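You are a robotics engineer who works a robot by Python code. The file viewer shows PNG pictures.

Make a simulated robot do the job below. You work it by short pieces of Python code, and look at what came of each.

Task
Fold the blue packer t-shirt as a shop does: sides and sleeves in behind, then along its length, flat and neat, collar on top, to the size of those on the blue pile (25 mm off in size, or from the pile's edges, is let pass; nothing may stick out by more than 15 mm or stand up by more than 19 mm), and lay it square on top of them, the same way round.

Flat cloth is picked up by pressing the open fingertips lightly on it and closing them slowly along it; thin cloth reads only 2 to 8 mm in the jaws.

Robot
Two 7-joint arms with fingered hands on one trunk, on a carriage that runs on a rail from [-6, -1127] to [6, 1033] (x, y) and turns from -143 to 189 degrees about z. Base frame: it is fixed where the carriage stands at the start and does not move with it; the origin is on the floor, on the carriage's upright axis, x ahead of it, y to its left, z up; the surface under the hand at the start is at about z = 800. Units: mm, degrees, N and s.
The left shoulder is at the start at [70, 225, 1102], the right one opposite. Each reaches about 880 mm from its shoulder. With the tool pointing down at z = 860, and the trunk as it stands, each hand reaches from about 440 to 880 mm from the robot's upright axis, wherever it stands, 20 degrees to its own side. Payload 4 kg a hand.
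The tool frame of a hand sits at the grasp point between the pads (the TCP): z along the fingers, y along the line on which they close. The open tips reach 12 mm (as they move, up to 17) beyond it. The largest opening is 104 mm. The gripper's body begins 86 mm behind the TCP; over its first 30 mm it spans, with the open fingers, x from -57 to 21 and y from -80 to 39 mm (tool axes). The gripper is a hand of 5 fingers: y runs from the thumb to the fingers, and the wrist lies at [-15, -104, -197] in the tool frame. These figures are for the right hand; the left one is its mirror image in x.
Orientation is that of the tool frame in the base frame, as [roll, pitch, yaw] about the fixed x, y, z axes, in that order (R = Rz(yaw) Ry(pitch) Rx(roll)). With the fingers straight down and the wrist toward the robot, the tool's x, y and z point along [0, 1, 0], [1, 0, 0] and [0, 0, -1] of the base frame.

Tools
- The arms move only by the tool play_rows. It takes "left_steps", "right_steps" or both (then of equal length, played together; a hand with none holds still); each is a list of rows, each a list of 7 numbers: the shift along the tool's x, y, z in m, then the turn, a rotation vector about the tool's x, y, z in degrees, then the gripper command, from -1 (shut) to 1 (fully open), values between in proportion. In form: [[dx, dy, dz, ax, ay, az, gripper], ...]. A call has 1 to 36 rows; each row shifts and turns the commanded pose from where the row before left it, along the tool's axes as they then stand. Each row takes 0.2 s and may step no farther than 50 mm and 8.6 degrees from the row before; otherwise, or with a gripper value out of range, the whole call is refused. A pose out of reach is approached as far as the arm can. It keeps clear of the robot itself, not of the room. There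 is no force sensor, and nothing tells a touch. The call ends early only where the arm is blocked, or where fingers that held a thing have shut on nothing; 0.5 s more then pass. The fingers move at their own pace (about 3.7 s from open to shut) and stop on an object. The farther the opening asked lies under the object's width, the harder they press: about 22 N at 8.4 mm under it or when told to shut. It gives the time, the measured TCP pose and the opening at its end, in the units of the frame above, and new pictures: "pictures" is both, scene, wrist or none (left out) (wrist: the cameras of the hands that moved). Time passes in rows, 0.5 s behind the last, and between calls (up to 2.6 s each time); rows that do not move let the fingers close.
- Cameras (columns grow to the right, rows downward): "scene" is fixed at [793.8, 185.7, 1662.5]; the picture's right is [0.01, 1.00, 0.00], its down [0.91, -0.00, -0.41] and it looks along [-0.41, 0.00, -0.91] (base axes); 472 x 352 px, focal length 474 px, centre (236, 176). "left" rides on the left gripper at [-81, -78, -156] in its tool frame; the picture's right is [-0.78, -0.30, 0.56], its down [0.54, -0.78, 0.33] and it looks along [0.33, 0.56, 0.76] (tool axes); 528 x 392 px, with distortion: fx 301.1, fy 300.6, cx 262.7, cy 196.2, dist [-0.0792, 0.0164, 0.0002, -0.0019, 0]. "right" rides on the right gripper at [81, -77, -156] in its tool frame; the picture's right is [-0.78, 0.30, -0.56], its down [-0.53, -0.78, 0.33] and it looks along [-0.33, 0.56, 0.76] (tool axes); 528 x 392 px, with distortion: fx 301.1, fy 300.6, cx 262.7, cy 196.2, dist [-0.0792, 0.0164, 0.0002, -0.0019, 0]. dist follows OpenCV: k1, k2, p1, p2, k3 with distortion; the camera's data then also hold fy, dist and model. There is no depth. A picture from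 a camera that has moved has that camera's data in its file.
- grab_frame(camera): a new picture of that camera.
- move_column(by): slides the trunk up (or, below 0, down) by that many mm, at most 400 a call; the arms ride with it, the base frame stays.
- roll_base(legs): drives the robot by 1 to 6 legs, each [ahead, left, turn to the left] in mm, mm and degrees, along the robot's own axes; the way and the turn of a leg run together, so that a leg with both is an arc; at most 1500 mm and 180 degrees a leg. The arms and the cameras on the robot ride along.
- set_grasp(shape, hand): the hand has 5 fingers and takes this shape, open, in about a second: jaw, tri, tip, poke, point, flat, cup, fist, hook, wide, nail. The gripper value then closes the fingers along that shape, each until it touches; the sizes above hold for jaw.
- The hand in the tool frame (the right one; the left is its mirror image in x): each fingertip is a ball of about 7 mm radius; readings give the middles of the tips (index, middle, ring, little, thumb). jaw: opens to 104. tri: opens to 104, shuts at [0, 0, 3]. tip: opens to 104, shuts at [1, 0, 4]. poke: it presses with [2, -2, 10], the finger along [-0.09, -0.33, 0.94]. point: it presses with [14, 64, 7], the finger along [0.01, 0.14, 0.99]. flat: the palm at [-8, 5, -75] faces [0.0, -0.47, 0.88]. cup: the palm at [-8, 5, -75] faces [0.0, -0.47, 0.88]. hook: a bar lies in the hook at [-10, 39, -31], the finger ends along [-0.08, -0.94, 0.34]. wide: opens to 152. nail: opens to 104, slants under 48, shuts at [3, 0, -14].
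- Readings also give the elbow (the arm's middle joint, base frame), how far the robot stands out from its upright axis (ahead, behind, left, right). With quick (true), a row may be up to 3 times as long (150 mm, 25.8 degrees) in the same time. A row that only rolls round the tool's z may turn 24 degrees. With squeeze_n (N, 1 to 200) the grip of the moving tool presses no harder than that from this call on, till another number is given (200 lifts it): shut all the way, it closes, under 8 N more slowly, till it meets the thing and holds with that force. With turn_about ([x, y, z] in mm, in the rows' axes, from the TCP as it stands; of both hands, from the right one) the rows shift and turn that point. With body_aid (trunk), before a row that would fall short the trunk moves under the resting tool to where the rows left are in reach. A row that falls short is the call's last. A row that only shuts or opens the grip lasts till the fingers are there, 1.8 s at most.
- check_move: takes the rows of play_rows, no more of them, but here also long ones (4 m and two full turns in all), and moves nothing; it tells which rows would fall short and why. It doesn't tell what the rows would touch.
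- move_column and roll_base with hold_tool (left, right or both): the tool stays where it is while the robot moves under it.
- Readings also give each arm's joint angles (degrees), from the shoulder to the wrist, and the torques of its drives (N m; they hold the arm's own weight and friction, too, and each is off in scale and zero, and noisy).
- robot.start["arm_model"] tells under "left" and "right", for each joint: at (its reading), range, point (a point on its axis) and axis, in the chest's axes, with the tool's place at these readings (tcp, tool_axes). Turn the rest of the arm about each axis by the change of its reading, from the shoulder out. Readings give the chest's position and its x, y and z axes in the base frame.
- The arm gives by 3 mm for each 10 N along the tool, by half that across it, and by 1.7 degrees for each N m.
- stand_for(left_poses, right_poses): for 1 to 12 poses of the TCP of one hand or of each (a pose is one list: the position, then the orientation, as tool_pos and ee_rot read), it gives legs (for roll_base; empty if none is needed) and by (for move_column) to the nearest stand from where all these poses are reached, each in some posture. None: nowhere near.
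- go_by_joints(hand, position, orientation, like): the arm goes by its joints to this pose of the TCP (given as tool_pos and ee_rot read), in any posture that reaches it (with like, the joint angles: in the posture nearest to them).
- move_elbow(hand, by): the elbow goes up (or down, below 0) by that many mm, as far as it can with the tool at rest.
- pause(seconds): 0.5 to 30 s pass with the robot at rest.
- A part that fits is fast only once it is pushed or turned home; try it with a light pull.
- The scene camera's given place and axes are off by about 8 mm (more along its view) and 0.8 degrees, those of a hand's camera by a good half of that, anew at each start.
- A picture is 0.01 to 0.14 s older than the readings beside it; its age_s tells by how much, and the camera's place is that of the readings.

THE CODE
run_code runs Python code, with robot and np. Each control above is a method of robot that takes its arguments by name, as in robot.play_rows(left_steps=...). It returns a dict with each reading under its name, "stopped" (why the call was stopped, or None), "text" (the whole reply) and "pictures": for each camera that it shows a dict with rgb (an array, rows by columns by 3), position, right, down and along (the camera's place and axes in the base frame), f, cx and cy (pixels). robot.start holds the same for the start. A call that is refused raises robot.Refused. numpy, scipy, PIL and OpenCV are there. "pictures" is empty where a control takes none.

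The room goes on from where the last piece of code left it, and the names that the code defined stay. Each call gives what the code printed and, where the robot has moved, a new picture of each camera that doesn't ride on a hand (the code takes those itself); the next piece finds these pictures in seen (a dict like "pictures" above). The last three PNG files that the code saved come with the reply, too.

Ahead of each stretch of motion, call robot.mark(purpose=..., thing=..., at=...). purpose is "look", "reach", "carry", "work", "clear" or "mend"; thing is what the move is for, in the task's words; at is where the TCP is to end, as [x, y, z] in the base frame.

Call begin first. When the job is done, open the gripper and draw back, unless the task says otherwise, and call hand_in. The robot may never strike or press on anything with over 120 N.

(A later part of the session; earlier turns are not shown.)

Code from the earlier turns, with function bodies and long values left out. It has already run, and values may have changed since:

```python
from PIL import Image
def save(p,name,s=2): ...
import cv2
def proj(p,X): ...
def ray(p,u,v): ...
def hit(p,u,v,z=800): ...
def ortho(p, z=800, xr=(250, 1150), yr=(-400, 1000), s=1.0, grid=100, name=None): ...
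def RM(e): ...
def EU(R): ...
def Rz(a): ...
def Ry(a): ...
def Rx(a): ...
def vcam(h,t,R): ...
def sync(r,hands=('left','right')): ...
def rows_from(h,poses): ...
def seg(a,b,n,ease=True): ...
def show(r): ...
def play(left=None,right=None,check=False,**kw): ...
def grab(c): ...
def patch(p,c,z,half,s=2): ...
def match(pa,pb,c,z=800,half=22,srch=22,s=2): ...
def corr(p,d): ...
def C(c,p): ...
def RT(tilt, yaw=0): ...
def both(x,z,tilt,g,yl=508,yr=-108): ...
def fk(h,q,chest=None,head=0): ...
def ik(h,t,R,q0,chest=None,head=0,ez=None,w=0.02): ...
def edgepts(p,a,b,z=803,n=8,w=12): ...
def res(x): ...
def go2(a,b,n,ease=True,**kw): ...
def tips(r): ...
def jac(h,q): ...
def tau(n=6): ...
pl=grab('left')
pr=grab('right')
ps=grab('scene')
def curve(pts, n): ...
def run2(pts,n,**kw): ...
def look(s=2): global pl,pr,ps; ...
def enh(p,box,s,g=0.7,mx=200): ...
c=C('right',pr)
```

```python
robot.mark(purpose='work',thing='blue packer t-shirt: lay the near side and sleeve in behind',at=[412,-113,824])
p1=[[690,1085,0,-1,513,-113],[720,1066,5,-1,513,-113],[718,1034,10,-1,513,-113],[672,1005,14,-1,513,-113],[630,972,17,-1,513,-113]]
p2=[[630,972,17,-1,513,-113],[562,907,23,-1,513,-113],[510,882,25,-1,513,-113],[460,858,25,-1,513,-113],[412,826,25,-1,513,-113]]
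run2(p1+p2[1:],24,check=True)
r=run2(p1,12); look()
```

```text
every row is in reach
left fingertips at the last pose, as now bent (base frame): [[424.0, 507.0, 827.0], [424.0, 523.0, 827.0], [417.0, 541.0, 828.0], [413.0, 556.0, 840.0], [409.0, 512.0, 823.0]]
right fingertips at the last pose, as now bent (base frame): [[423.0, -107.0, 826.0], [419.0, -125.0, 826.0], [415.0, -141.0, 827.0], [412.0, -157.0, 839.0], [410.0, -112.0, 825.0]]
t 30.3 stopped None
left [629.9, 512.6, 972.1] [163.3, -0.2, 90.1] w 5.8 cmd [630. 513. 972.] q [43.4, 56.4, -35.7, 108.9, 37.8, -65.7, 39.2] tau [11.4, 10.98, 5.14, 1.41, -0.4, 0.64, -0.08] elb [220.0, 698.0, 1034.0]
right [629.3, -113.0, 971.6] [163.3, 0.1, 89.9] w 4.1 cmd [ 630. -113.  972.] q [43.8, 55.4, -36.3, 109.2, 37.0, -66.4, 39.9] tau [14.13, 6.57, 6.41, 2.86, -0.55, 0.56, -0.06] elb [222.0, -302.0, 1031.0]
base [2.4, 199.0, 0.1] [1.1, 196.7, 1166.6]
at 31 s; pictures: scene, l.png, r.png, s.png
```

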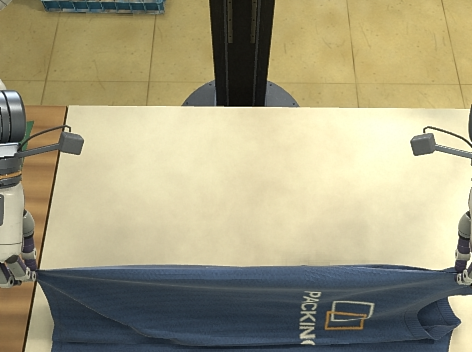

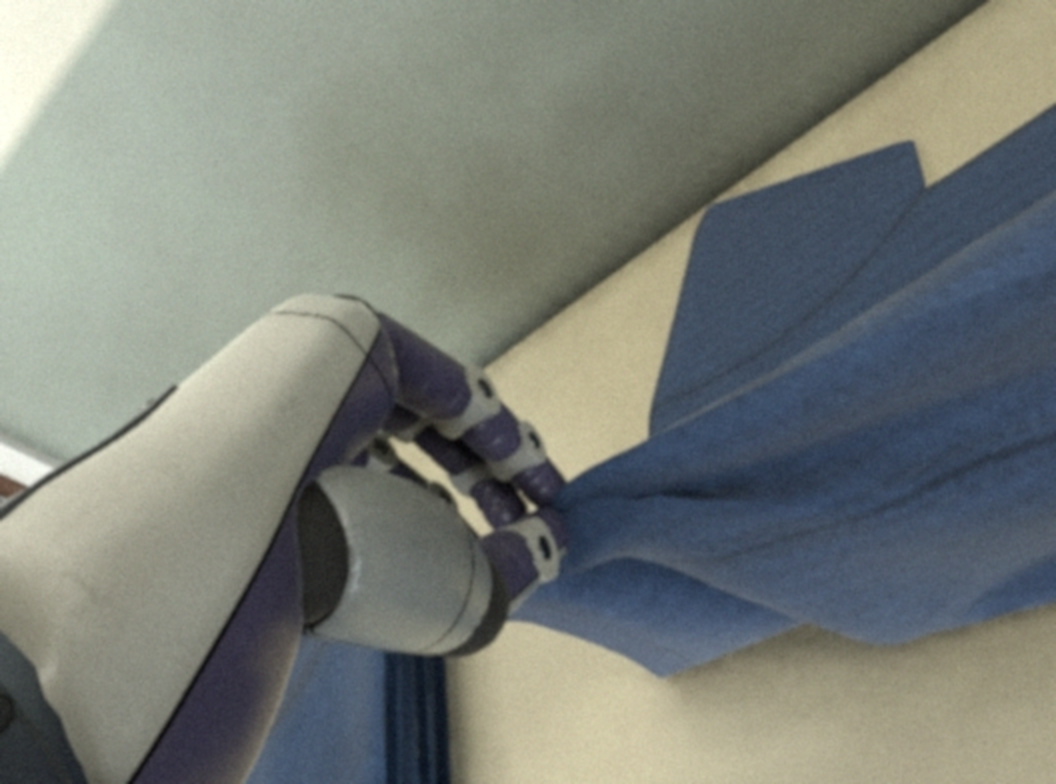

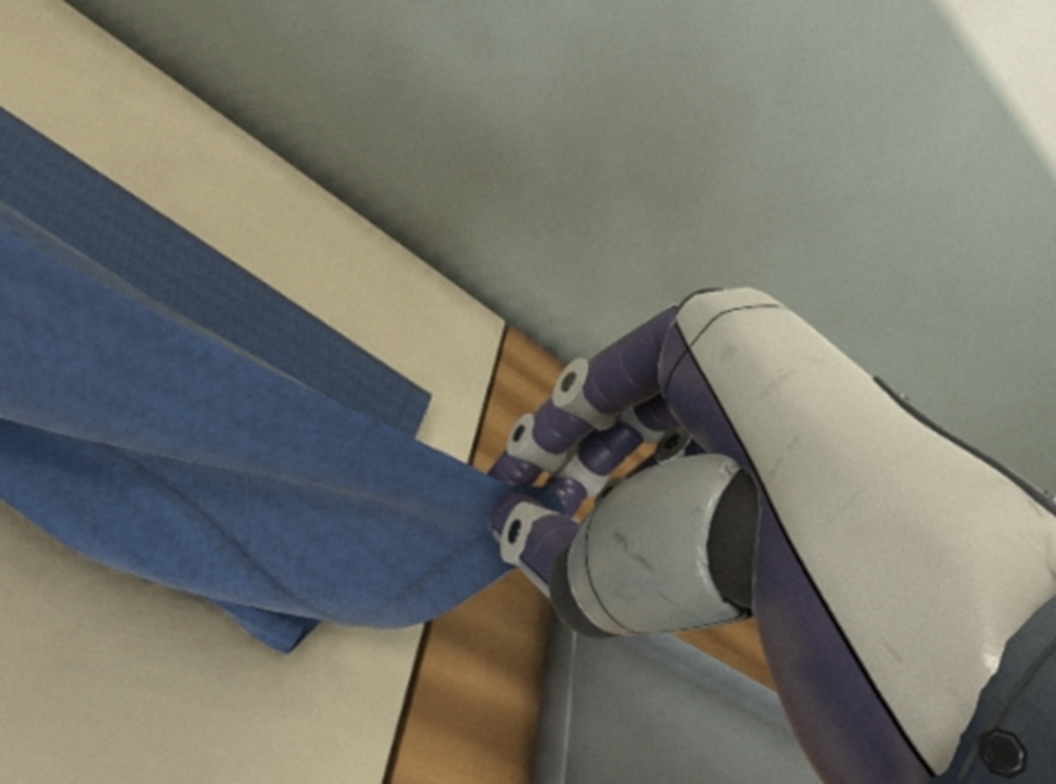

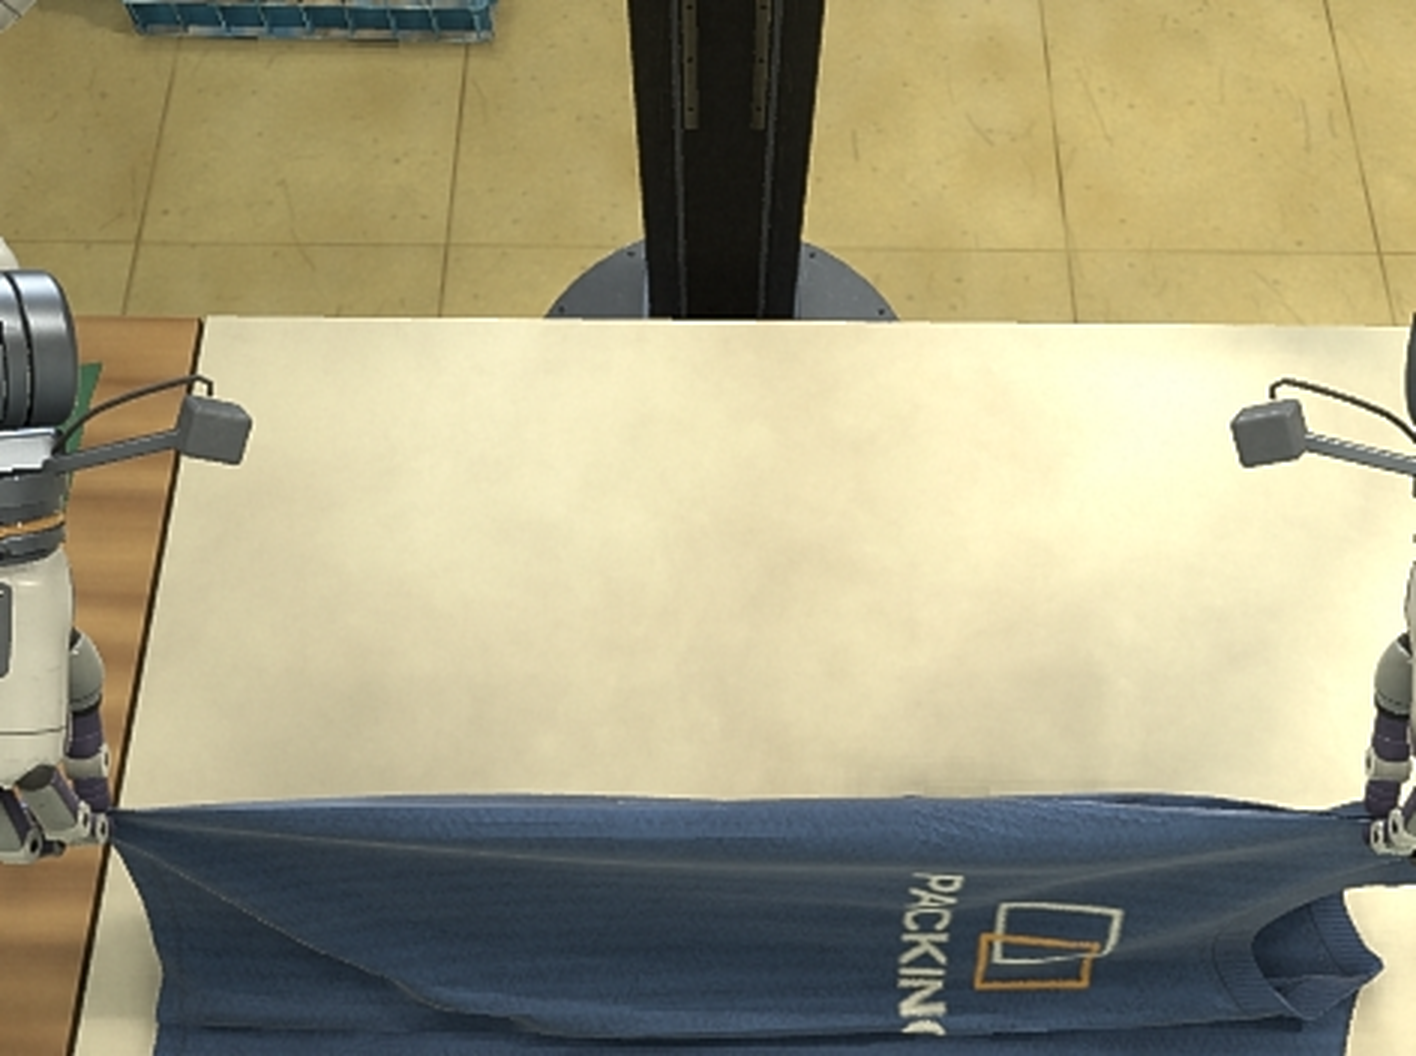

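```python
r=run2([[630,972,17,-1,513,-113],[556,910,23,-1,513,-113],[500,880,25,-1,513,-113]],9); look()
```

```text
t 33.7 stopped None
left [499.5, 512.6, 880.4] [155.1, 0.0, 90.0] w 5.3 cmd [500. 513. 880.] q [2.5, 74.6, -27.9, 130.8, 2.4, -48.7, 74.9] tau [6.62, 15.4, 4.33, 1.45, -0.44, 0.12, -0.18] elb [94.0, 747.0, 1069.0]
right [499.7, -113.5, 880.0] [155.3, 0.1, 89.9] w 4.1 cmd [ 500. -113.  880.] q [4.4, 72.8, -29.1, 131.0, 3.1, -50.3, 73.0] tau [7.39, 10.2, 5.3, 3.78, -0.68, 0.09, -0.08] elb [96.0, -350.0, 1059.0]
base [2.4, 199.0, 0.1] [1.1, 196.7, 1167.4]
at 34 s; pictures: scene, l.png, r.png, s.png
```

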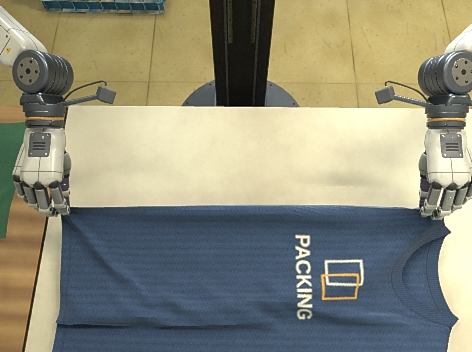

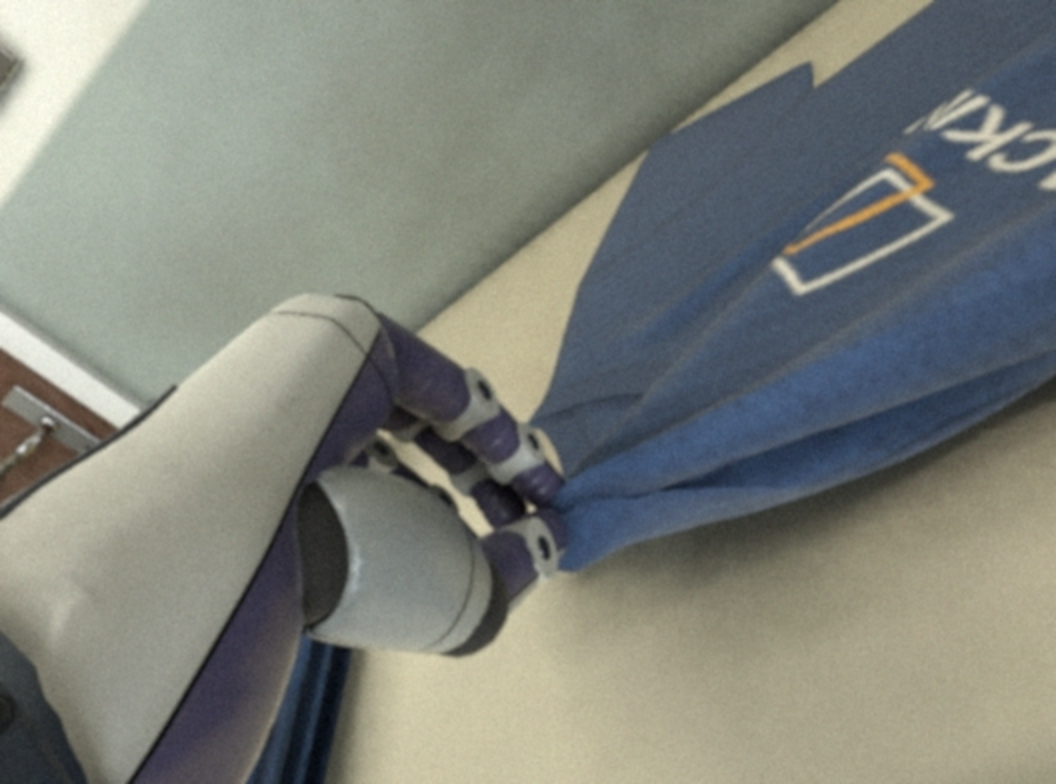

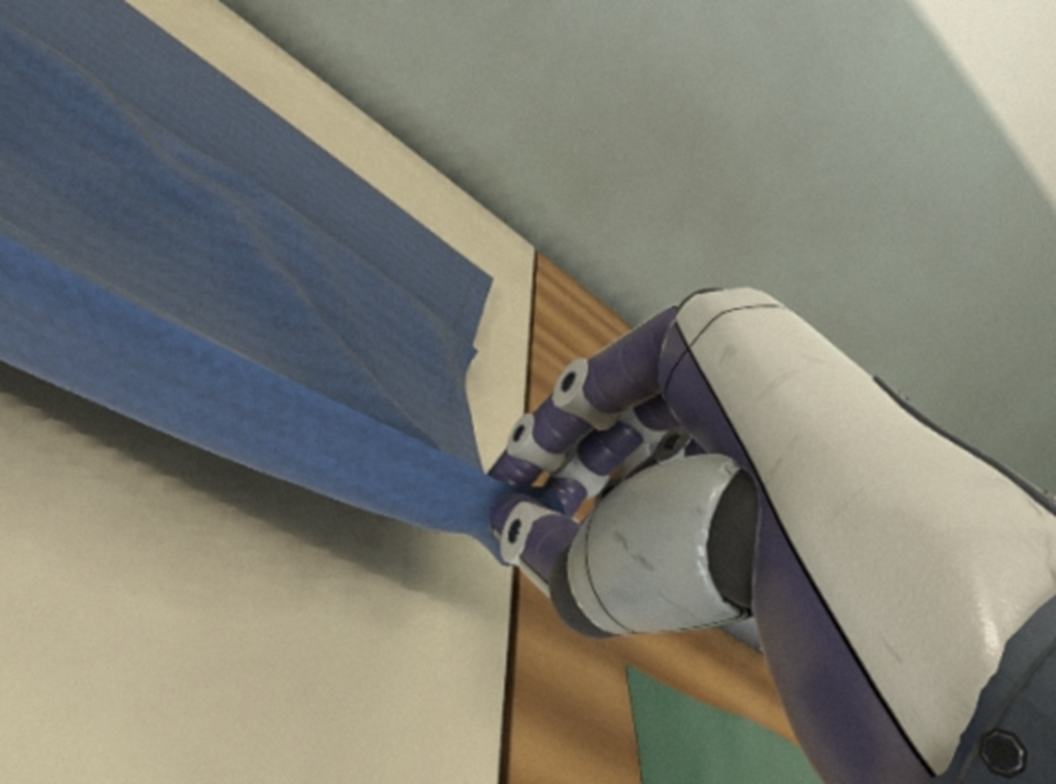

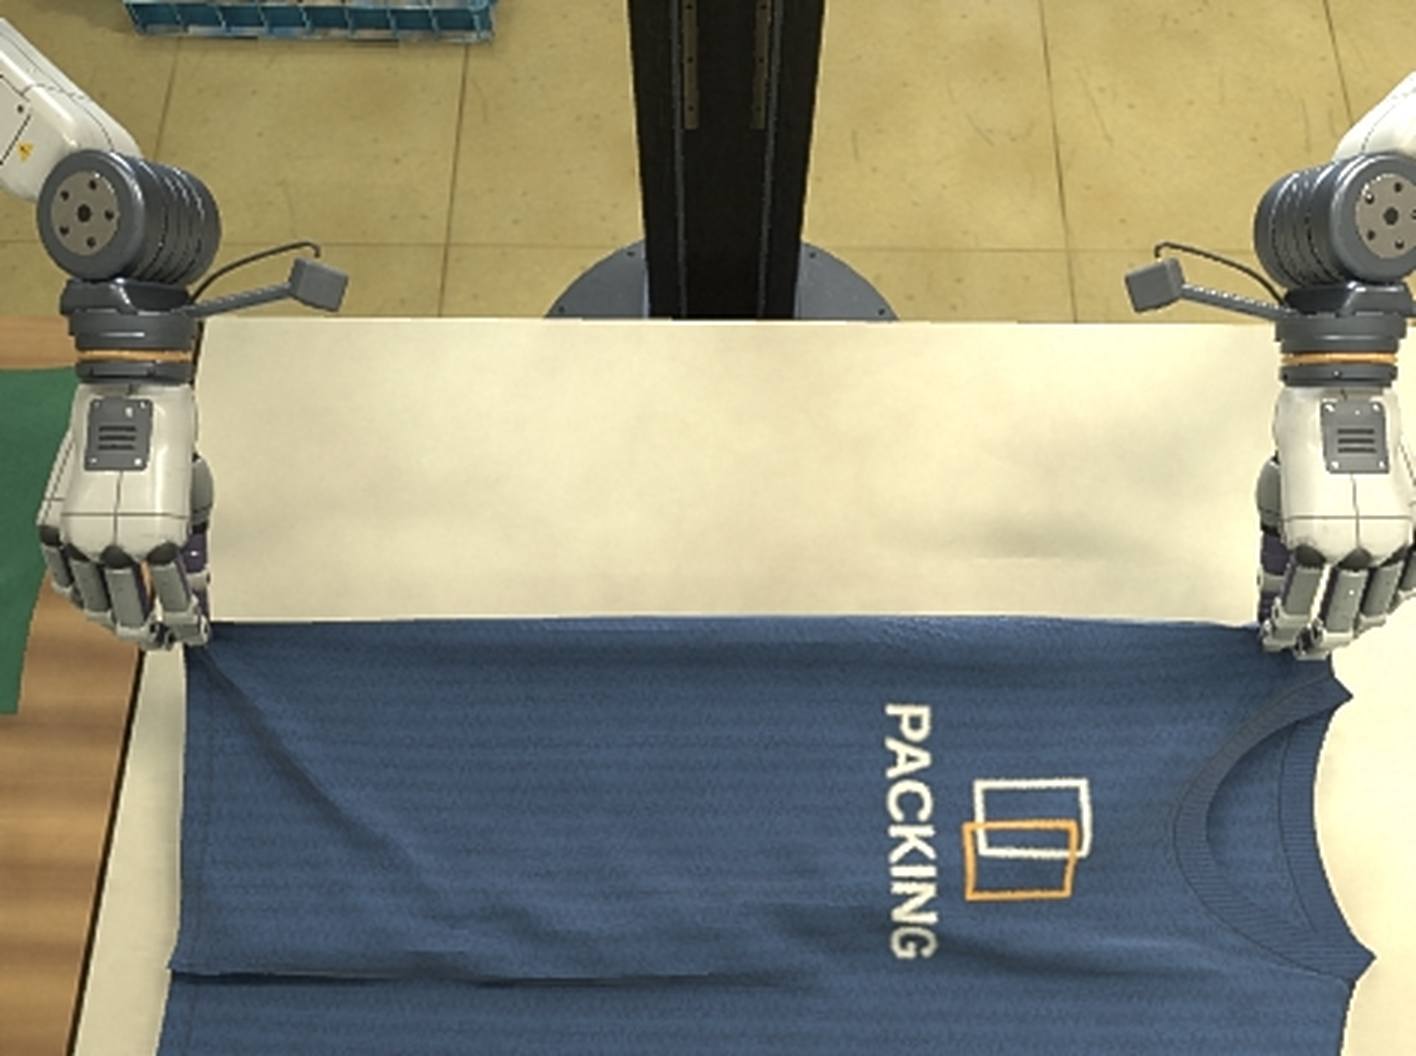

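```python
r=run2([[500,880,25,-1,513,-113],[455,856,25,-1,513,-113],[412,828,25,-1,512,-112]],9); look()
```

```text
t 36.3 stopped None
left [411.9, 512.3, 827.9] [155.1, -0.1, 90.0] w 5.3 cmd [412. 512. 828.] q [-22.2, 82.8, -26.5, 136.7, -26.9, -50.9, 101.0] tau [3.73, 13.94, 3.15, 2.26, -0.49, -0.34, -0.17] elb [69.0, 758.0, 1113.0]
right [411.2, -112.1, 827.8] [155.0, 0.1, 89.9] w 4.1 cmd [ 412. -112.  828.] q [-18.9, 80.8, -29.3, 137.1, -26.2, -51.8, 98.4] tau [3.39, 11.01, 3.74, 4.64, -0.72, -0.1, -0.05] elb [66.0, -362.0, 1101.0]
base [2.4, 199.0, 0.1] [1.1, 196.7, 1166.9]
at 37 s; pictures: scene, l.png, r.png, s.png
```

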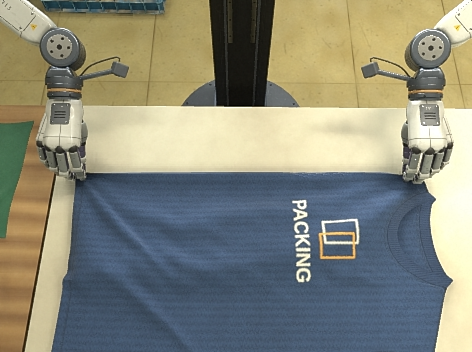

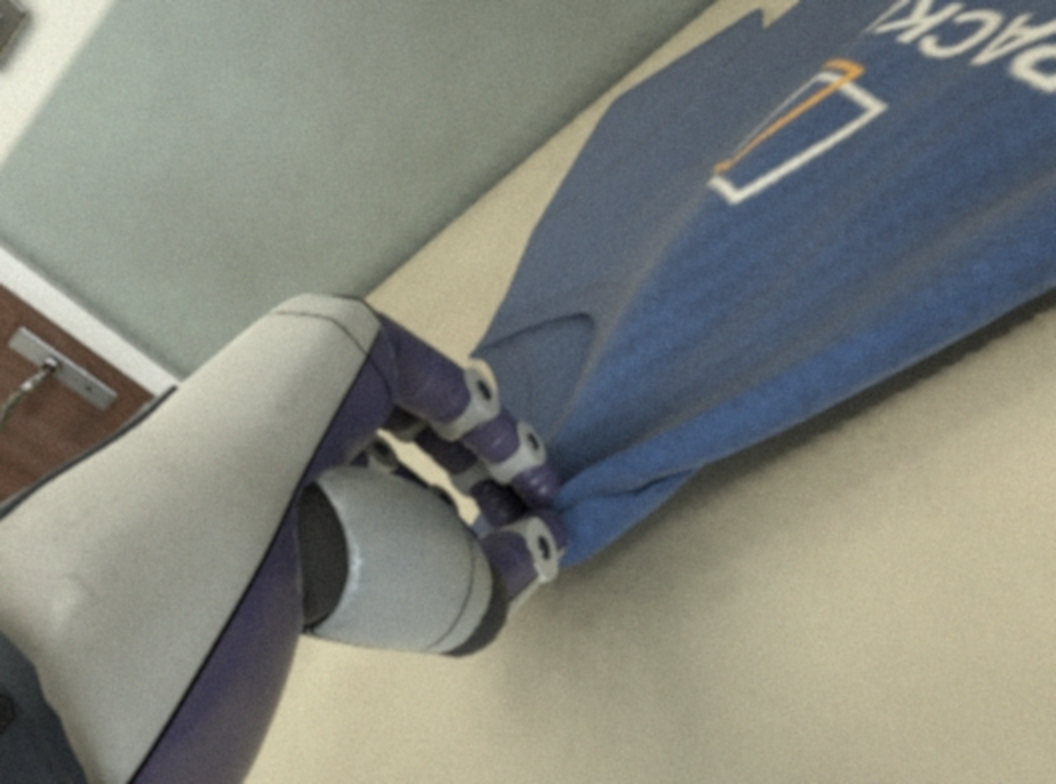

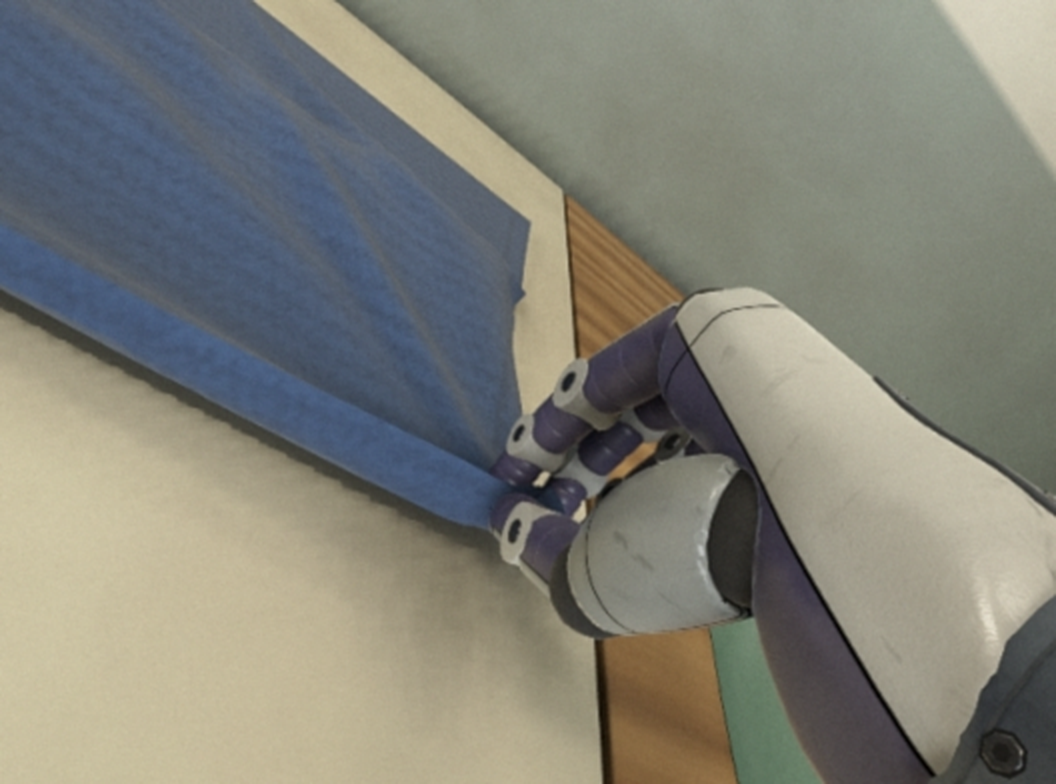

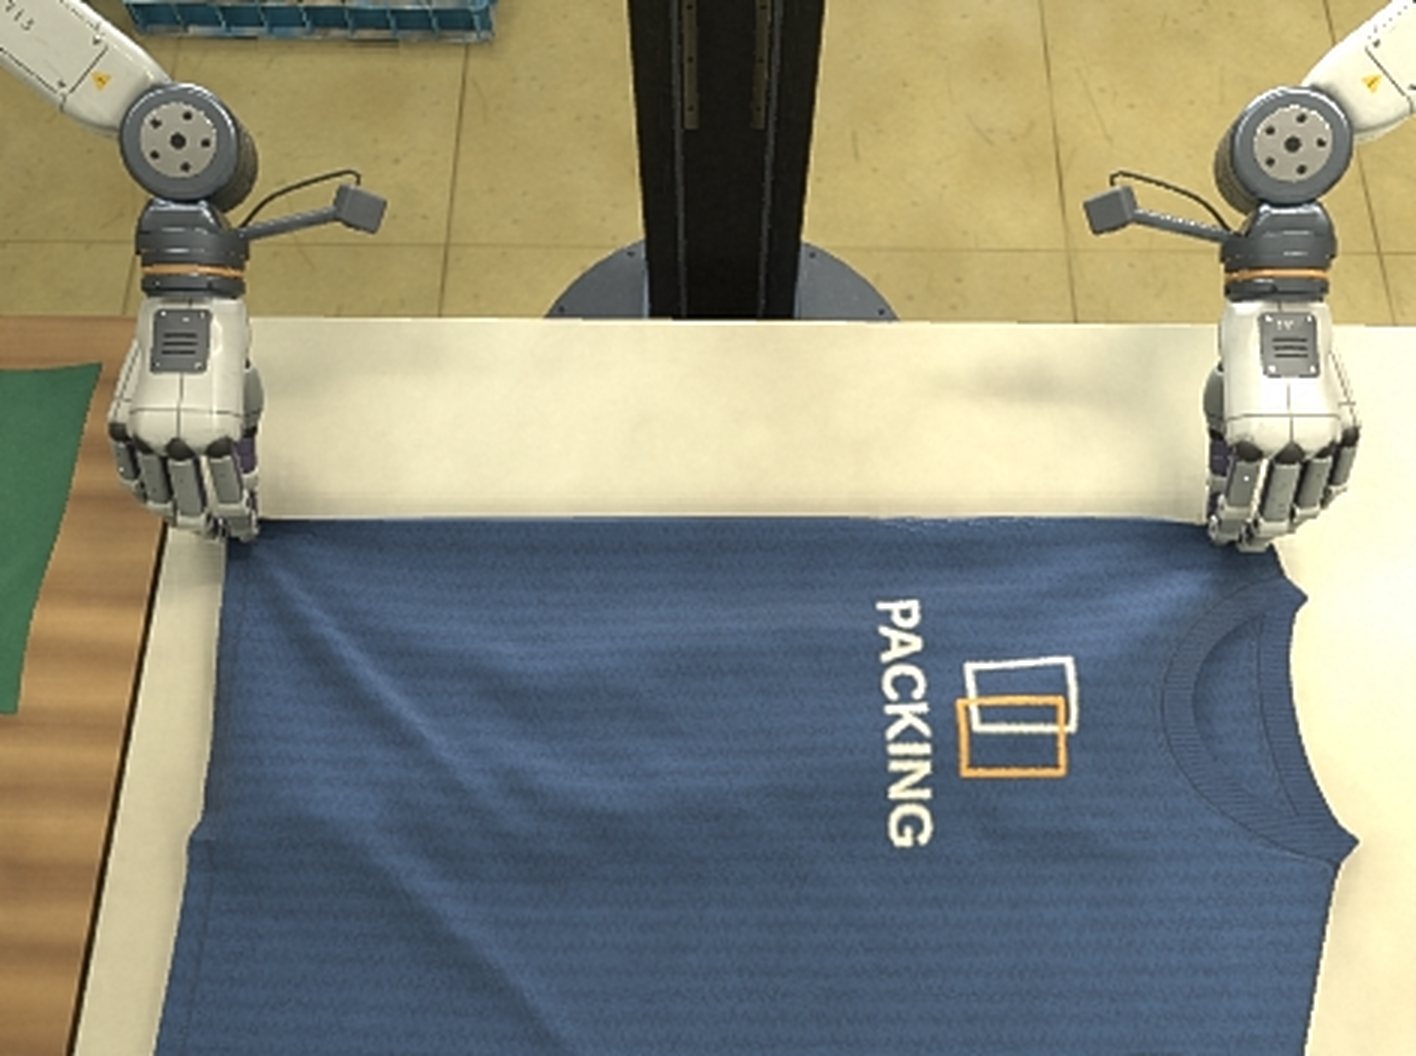

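```python
robot.mark(purpose='clear',thing='blue packer t-shirt, near crease',at=[420,-110,890])
seq=[(410,823,25,-1,511,-111),(409,821,25,-1,510,-110),(409,821,25,-0.8,510,-110),(409,822,25,-0.6,510,-110),(408,823,25,-0.4,510,-110),(406,826,25,-0.25,510,-110),(403,832,24,-0.1,510,-110),(401,843,22,0,510,-110),(403,860,18,0,510,-110),(412,880,13,0,510,-110),(430,895,8,0,510,-110)]
w=[both(*s) for s in seq]
r=play(left=[a for a,b in w],right=[b for a,b in w]); look()
ortho(C('scene',ps),z=806,xr=(300,760),yr=(-200,640),s=1.7,grid=50,name='s.png');
```

```text
t 40.0 stopped None
left [429.2, 509.9, 895.5] [172.0, 0.1, 89.8] w 51.8 cmd [430. 510. 895.] q [-9.4, 84.5, -10.0, 139.6, 30.8, -57.1, 66.2] tau [4.97, 15.16, 3.98, 0.92, -0.44, 0.47, -0.07] elb [86.0, 760.0, 1128.0]
right [429.6, -110.6, 895.2] [172.2, 0.0, 89.9] w 50.6 cmd [ 430. -110.  895.] q [-0.7, 81.5, -17.5, 139.9, 31.0, -60.5, 64.4] tau [6.14, 10.85, 5.1, 2.79, -0.66, 0.29, -0.01] elb [88.0, -364.0, 1110.0]
base [2.4, 199.0, 0.1] [0.7, 196.5, 1166.9]
at 40 s; pictures: scene, l.png, r.png, s.png
```

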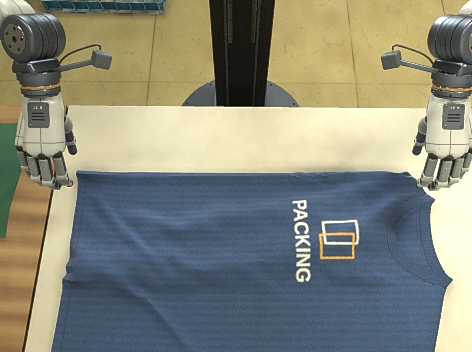

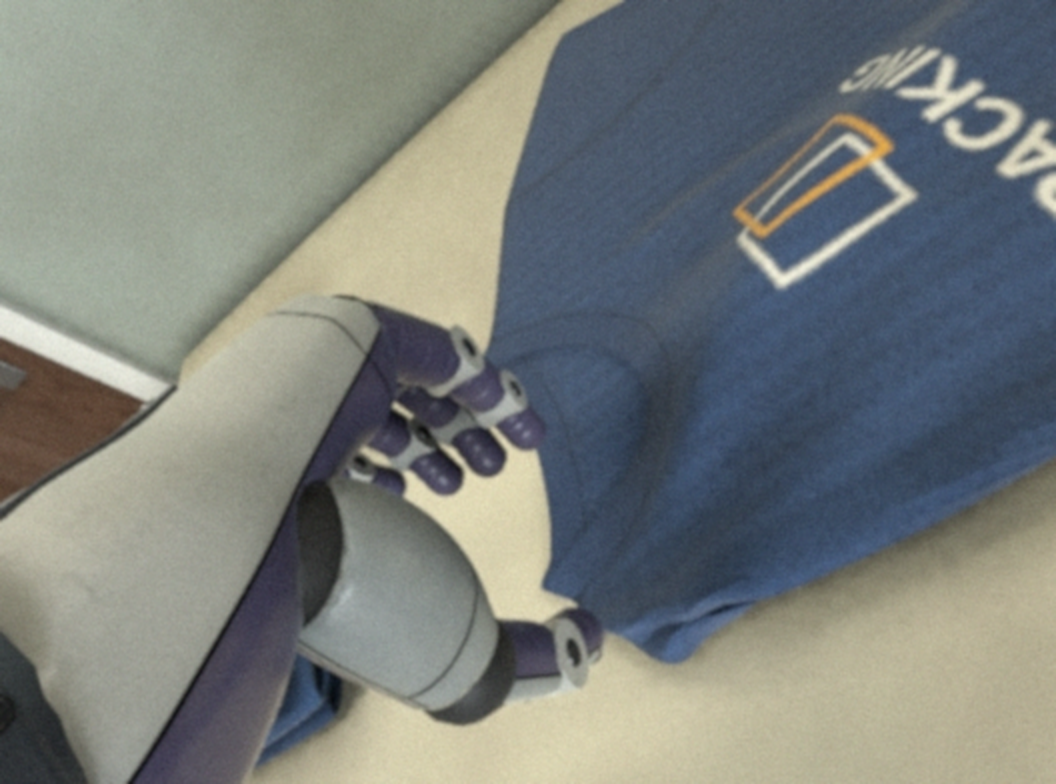

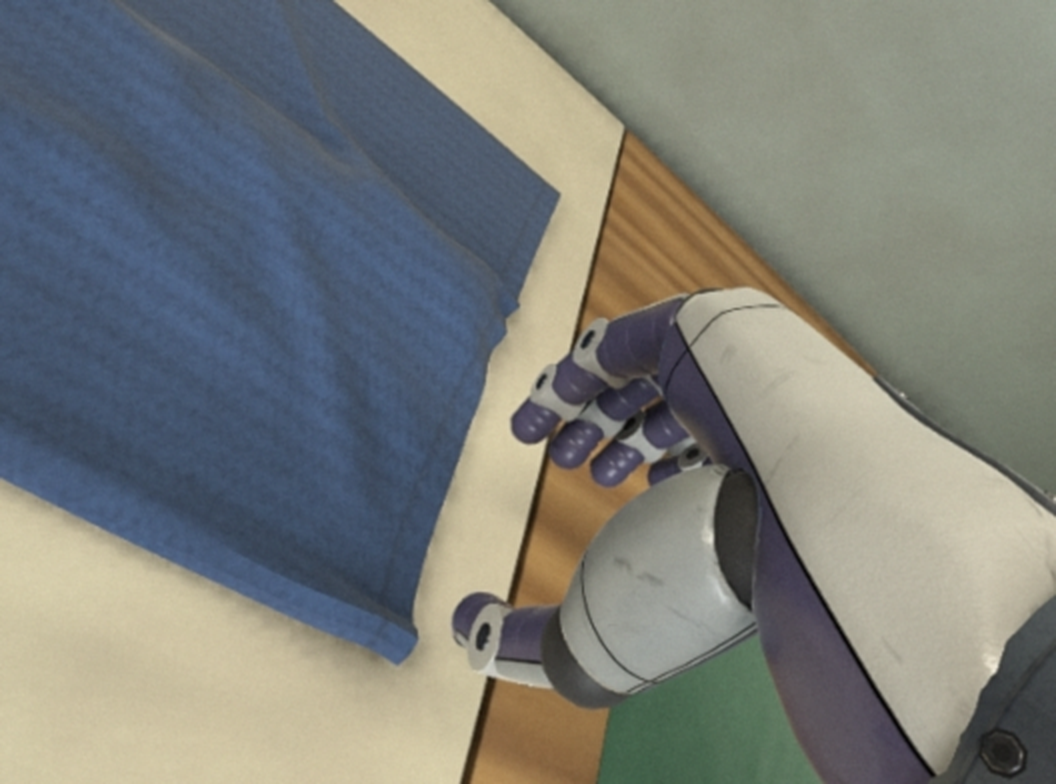

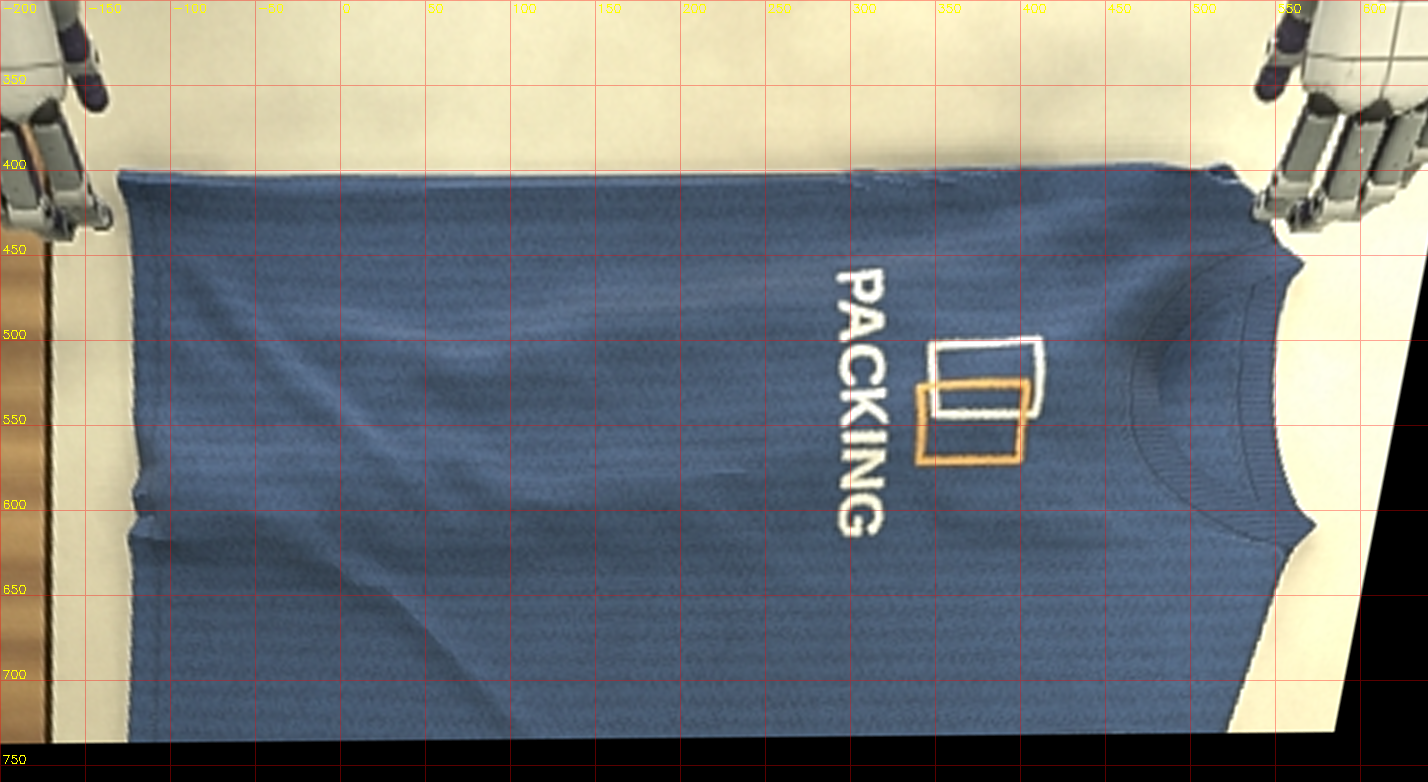

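```python
def tri(*obs):
    A=np.zeros((3,3)); b=np.zeros(3); rs=[]
    for p,u,v in obs:
        d=ray(p,u,v); M=np.eye(3)-np.outer(d,d); A+=M; b+=M@p['position']; rs.append((p['position'],M))
    X=np.linalg.solve(A,b); return np.round(X,1),round(max(np.linalg.norm(M@(X-o)) for o,M in rs),1)
cs,cl,cr=C('scene',ps),C('left',pl),C('right',pr)
def so_(px,py,z=806,x0=300,y0=-200,s=1.7): return proj(cs,[x0+py/s,y0+px/s,z])
def h2(u,v): return (u/2-.25,v/2-.25)
for n,a,b in [('white top near',(1041,338),(783,286)),('white bot near',(931,343),(914,195)),('orange bot near',(919,386),(889,147)),('orange top near',(1028,381),(763,234)),('orange top far',(1021,460),(737,213)),('orange bot far',(919,463),(838,117)),('collar tip near',(1305,264),(543,587))]:
    print(n,tri((cs,*so_(*a)),(cl,*h2(*b))))
for n,a,b in [('hem crease top',(118,177),(417,630)),('hem crease bottom',(120,171),(399,664)),('hem bump',(132,497),(506,338)),('hem bump2',(128,540),(521,307))]:
    print(n,tri((cs,*so_(*a)),(cr,*h2(*b))))
print('far hem corner',hit(cr,*h2(560,193),804))
enh(pl,(230,0,528,350),4).save('l.png'); enh(pr,(0,0,300,350),4).save('r.png')
im=ortho(cs,z=806,xr=(370,740),yr=(-160,600),s=1.8,grid=0).astype(float); g=cv2.GaussianBlur(im[...,2],(0,0),3)
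Image.fromarray(np.clip((g-80)*4,0,255).astype(np.uint8)).save('s.png')
```

```text
white top near (array([507.1, 404.5, 831. ]), np.float64(1.2))
white bot near (array([509.5, 343. , 829.2]), np.float64(0.2))
orange bot near (array([535.4, 335.5, 833.1]), np.float64(0.2))
orange top near (array([533.4, 396.7, 835.9]), np.float64(0.3))
orange top far (array([573.6, 396.9, 818.1]), np.float64(0.7))
orange bot far (array([577.3, 335.8, 827. ]), np.float64(1.1))
collar tip near (array([455.2, 567.2, 805.1]), np.float64(0.8))
hem crease top (array([ 410.5, -124.6,  819.7]), np.float64(0.9))
hem crease bottom (array([ 400.3, -128.5,  805. ]), np.float64(1.2))
hem bump (array([ 592.2, -122.8,  805.7]), np.float64(0.3))
hem bump2 (array([ 618.5, -123.4,  810.4]), np.float64(0.3))
far hem corner [ 773.28345227 -125.23732396  804.        ]
at 40 s; pictures: l.png, r.png, s.png
```

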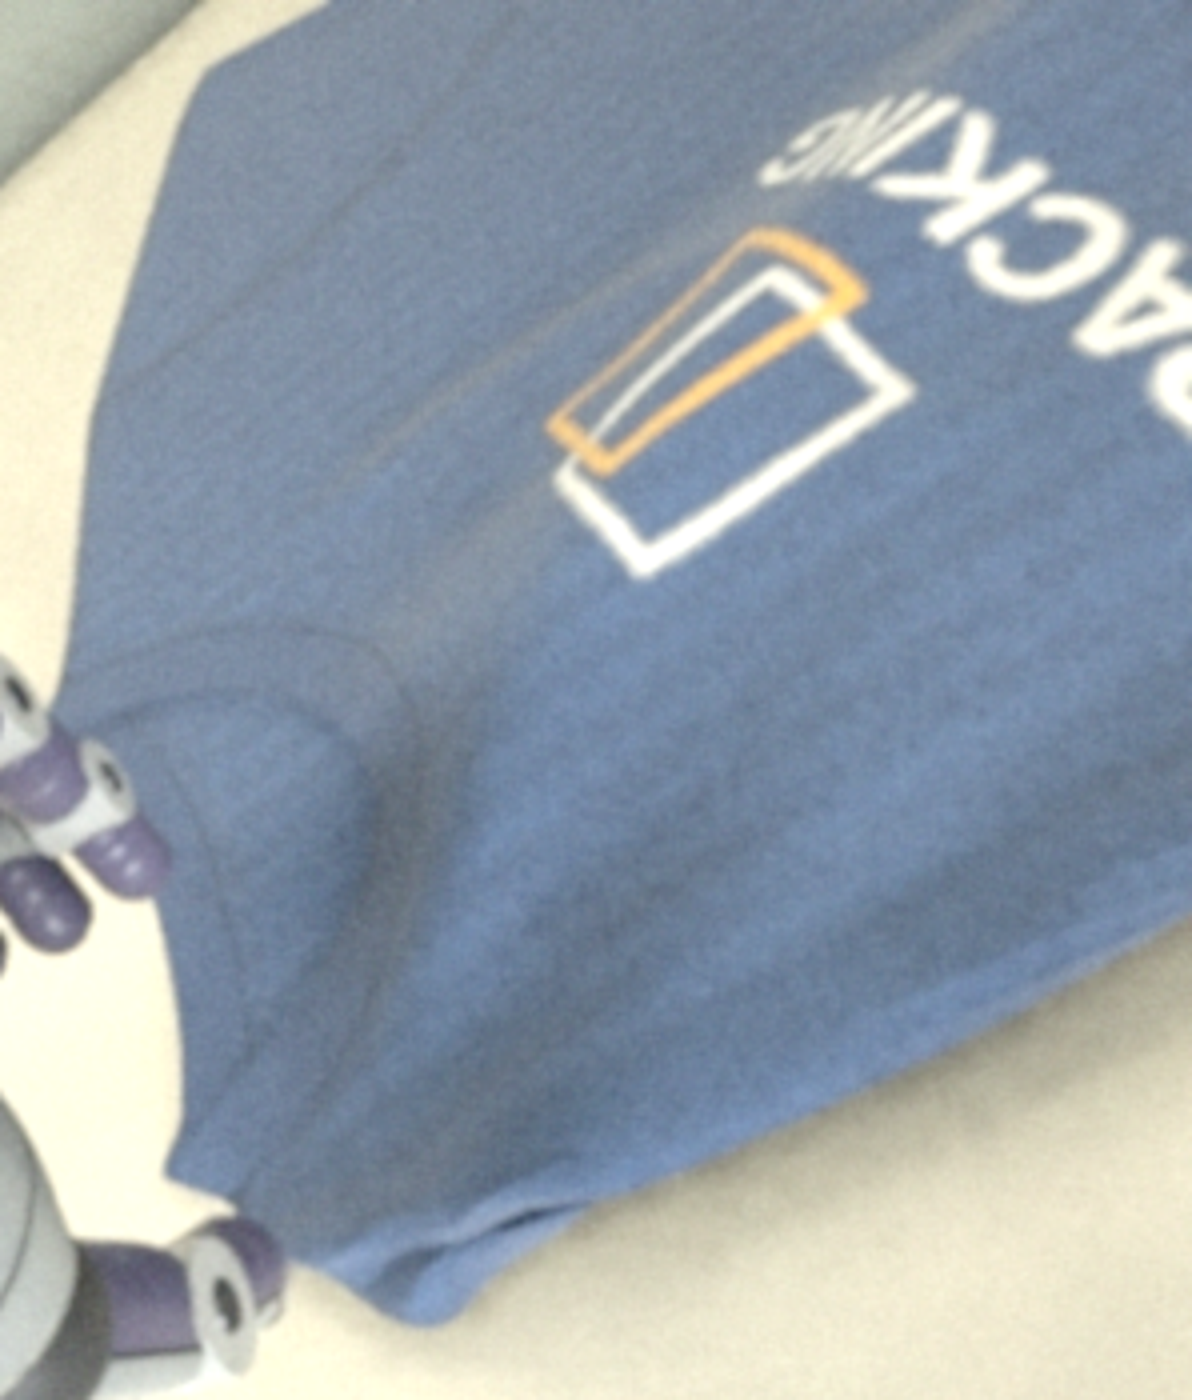

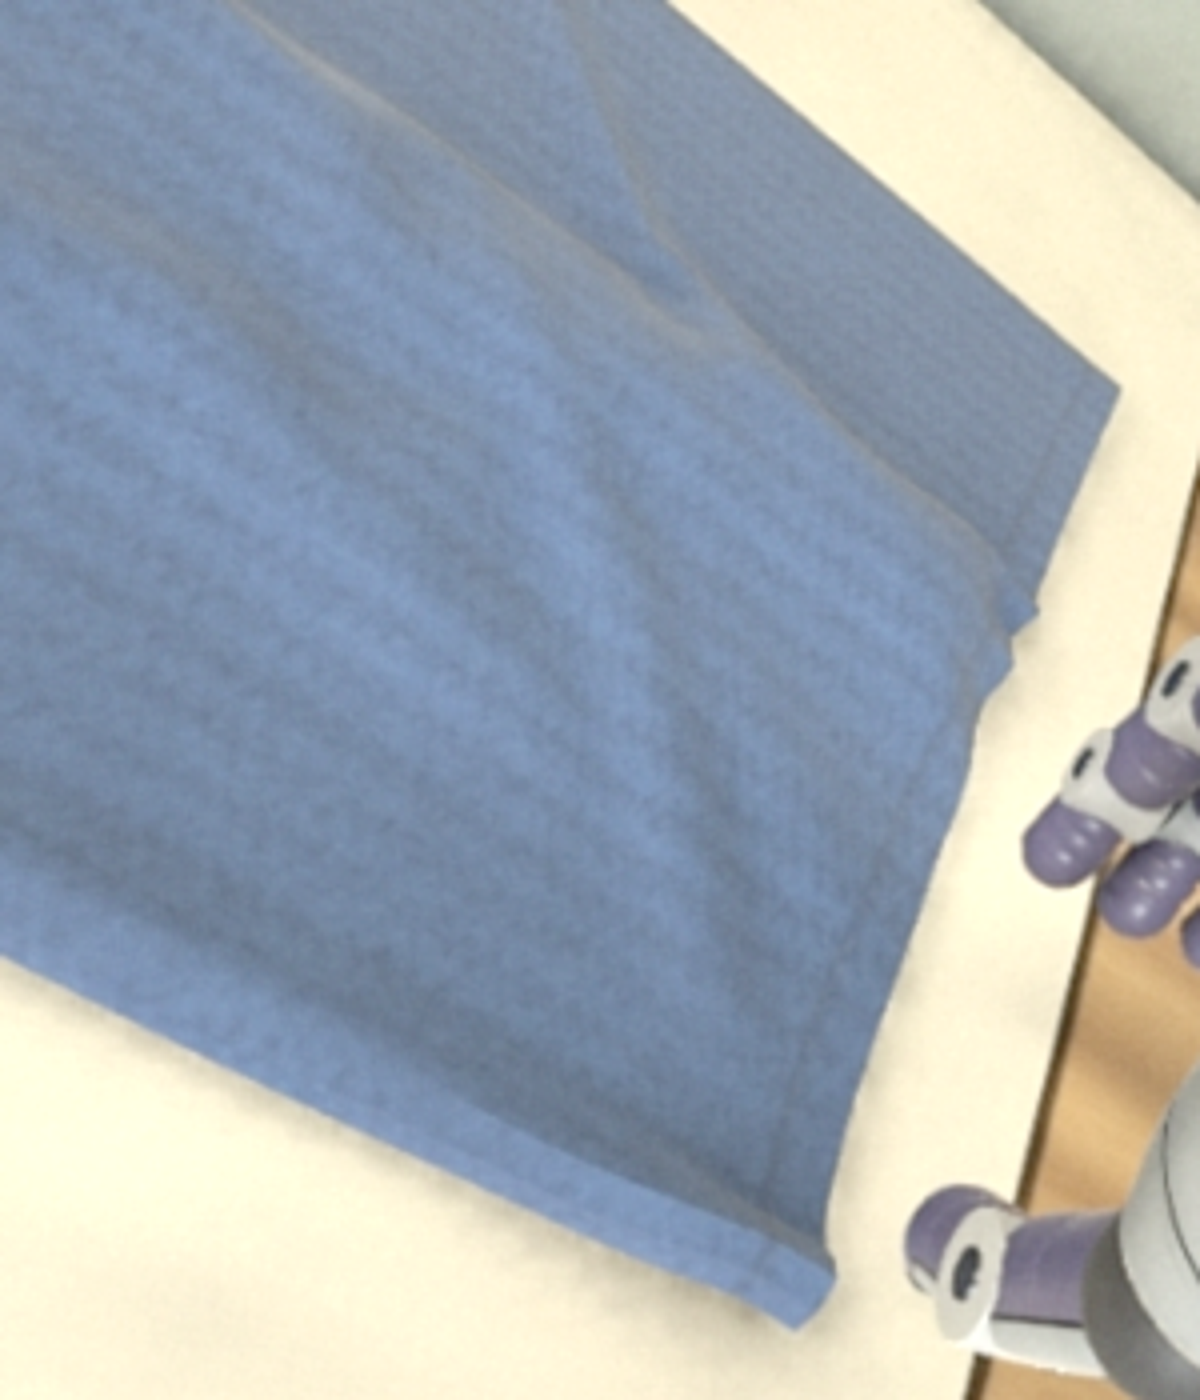

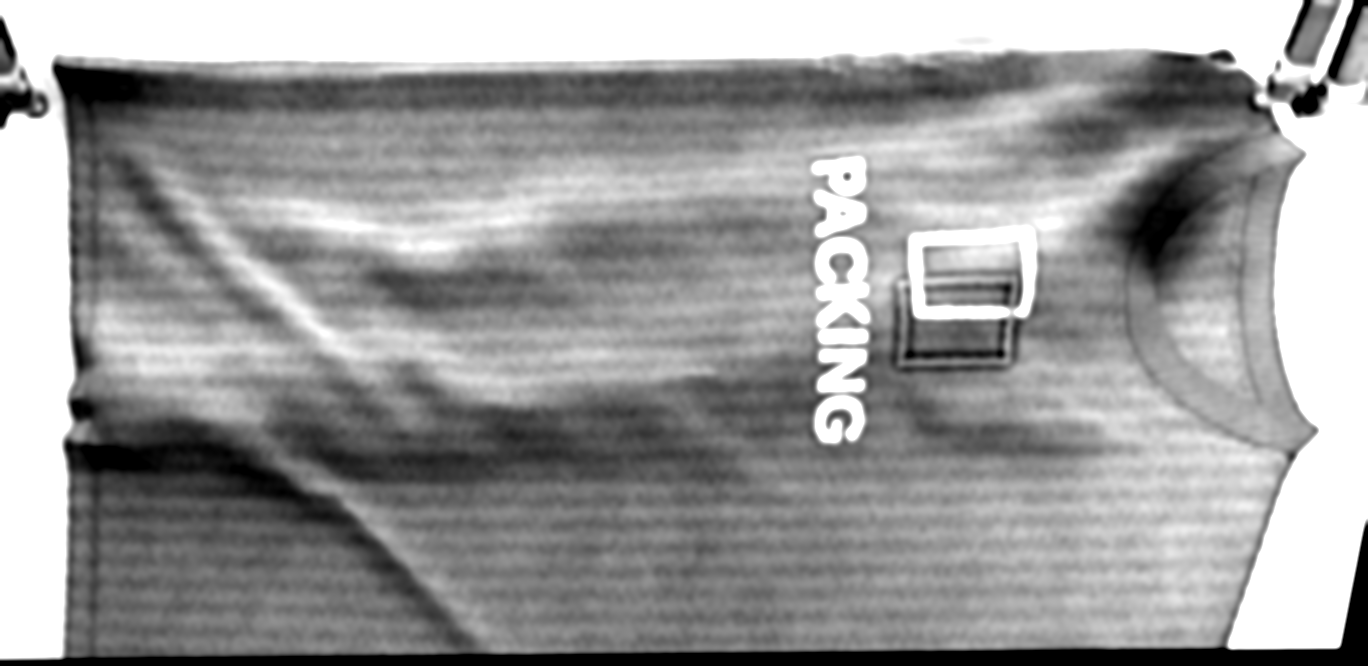

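```python
A0=(pl,pr,ps)
robot.mark(purpose='reach',thing='blue packer t-shirt, far fold line at hem and shoulder',at=[684,-100,880])
r=go2(*both(560,915,3,0,508,-104),5); look(); A1=(pl,pr,ps)
r=go2(*both(684,885,0,0,506,-100),6); look(); A2=(pl,pr,ps)
a=np.hstack([A1[0]['rgb'],A1[1]['rgb']]); b=np.hstack([A2[0]['rgb'],A2[1]['rgb']])
im=Image.fromarray(np.vstack([a,b])).point(lambda v:min(255,int(255*(v/210)**0.8))); im.resize((1584,1176),Image.BICUBIC).save('l.png')
a=ortho(C('left',A1[0]),z=805,xr=(450,950),yr=(150,620),s=1.5,grid=50); b=ortho(C('right',A1[1]),z=805,xr=(450,950),yr=(-200,270),s=1.5,grid=50)
Image.fromarray(np.hstack([b,a])).save('r.png')
```

```text
t 41.5 stopped None
left [559.6, 507.7, 915.4] [176.9, -0.2, 89.6] w 51.8 cmd [560. 508. 915.] q [32.1, 55.2, -27.3, 114.4, 42.5, -77.4, 35.9] tau [10.09, 11.05, 4.52, 1.51, -0.29, 0.73, -0.07] elb [194.0, 695.0, 1005.0]
right [559.0, -104.0, 914.9] [177.0, -0.1, 90.2] w 50.6 cmd [ 560. -104.  915.] q [33.7, 54.3, -29.4, 114.8, 41.8, -78.1, 37.6] tau [11.32, 8.19, 6.08, 4.0, -0.55, 0.68, 0.05] elb [199.0, -299.0, 1005.0]
base [2.4, 199.0, 0.1] [0.8, 196.7, 1166.9]
t 43.2 stopped None
left [683.6, 505.8, 885.4] [180.0, -0.1, 89.7] w 51.8 cmd [684. 506. 885.] q [48.3, 38.3, -34.8, 82.1, 39.7, -73.1, 21.8] tau [14.63, 8.07, 4.12, 2.56, -0.14, 0.8, -0.07] elb [287.0, 623.0, 997.0]
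right [683.9, -100.1, 884.3] [-179.9, 0.0, 90.1] w 50.6 cmd [ 684. -100.  885.] q [49.2, 37.3, -36.5, 82.2, 39.0, -73.4, 23.6] tau [16.9, 4.31, 4.79, 5.15, -0.36, 0.57, 0.0] elb [291.0, -225.0, 997.0]
base [2.4, 199.0, 0.1] [0.9, 196.7, 1166.9]
at 43 s; pictures: scene, s.png, l.png, r.png
```

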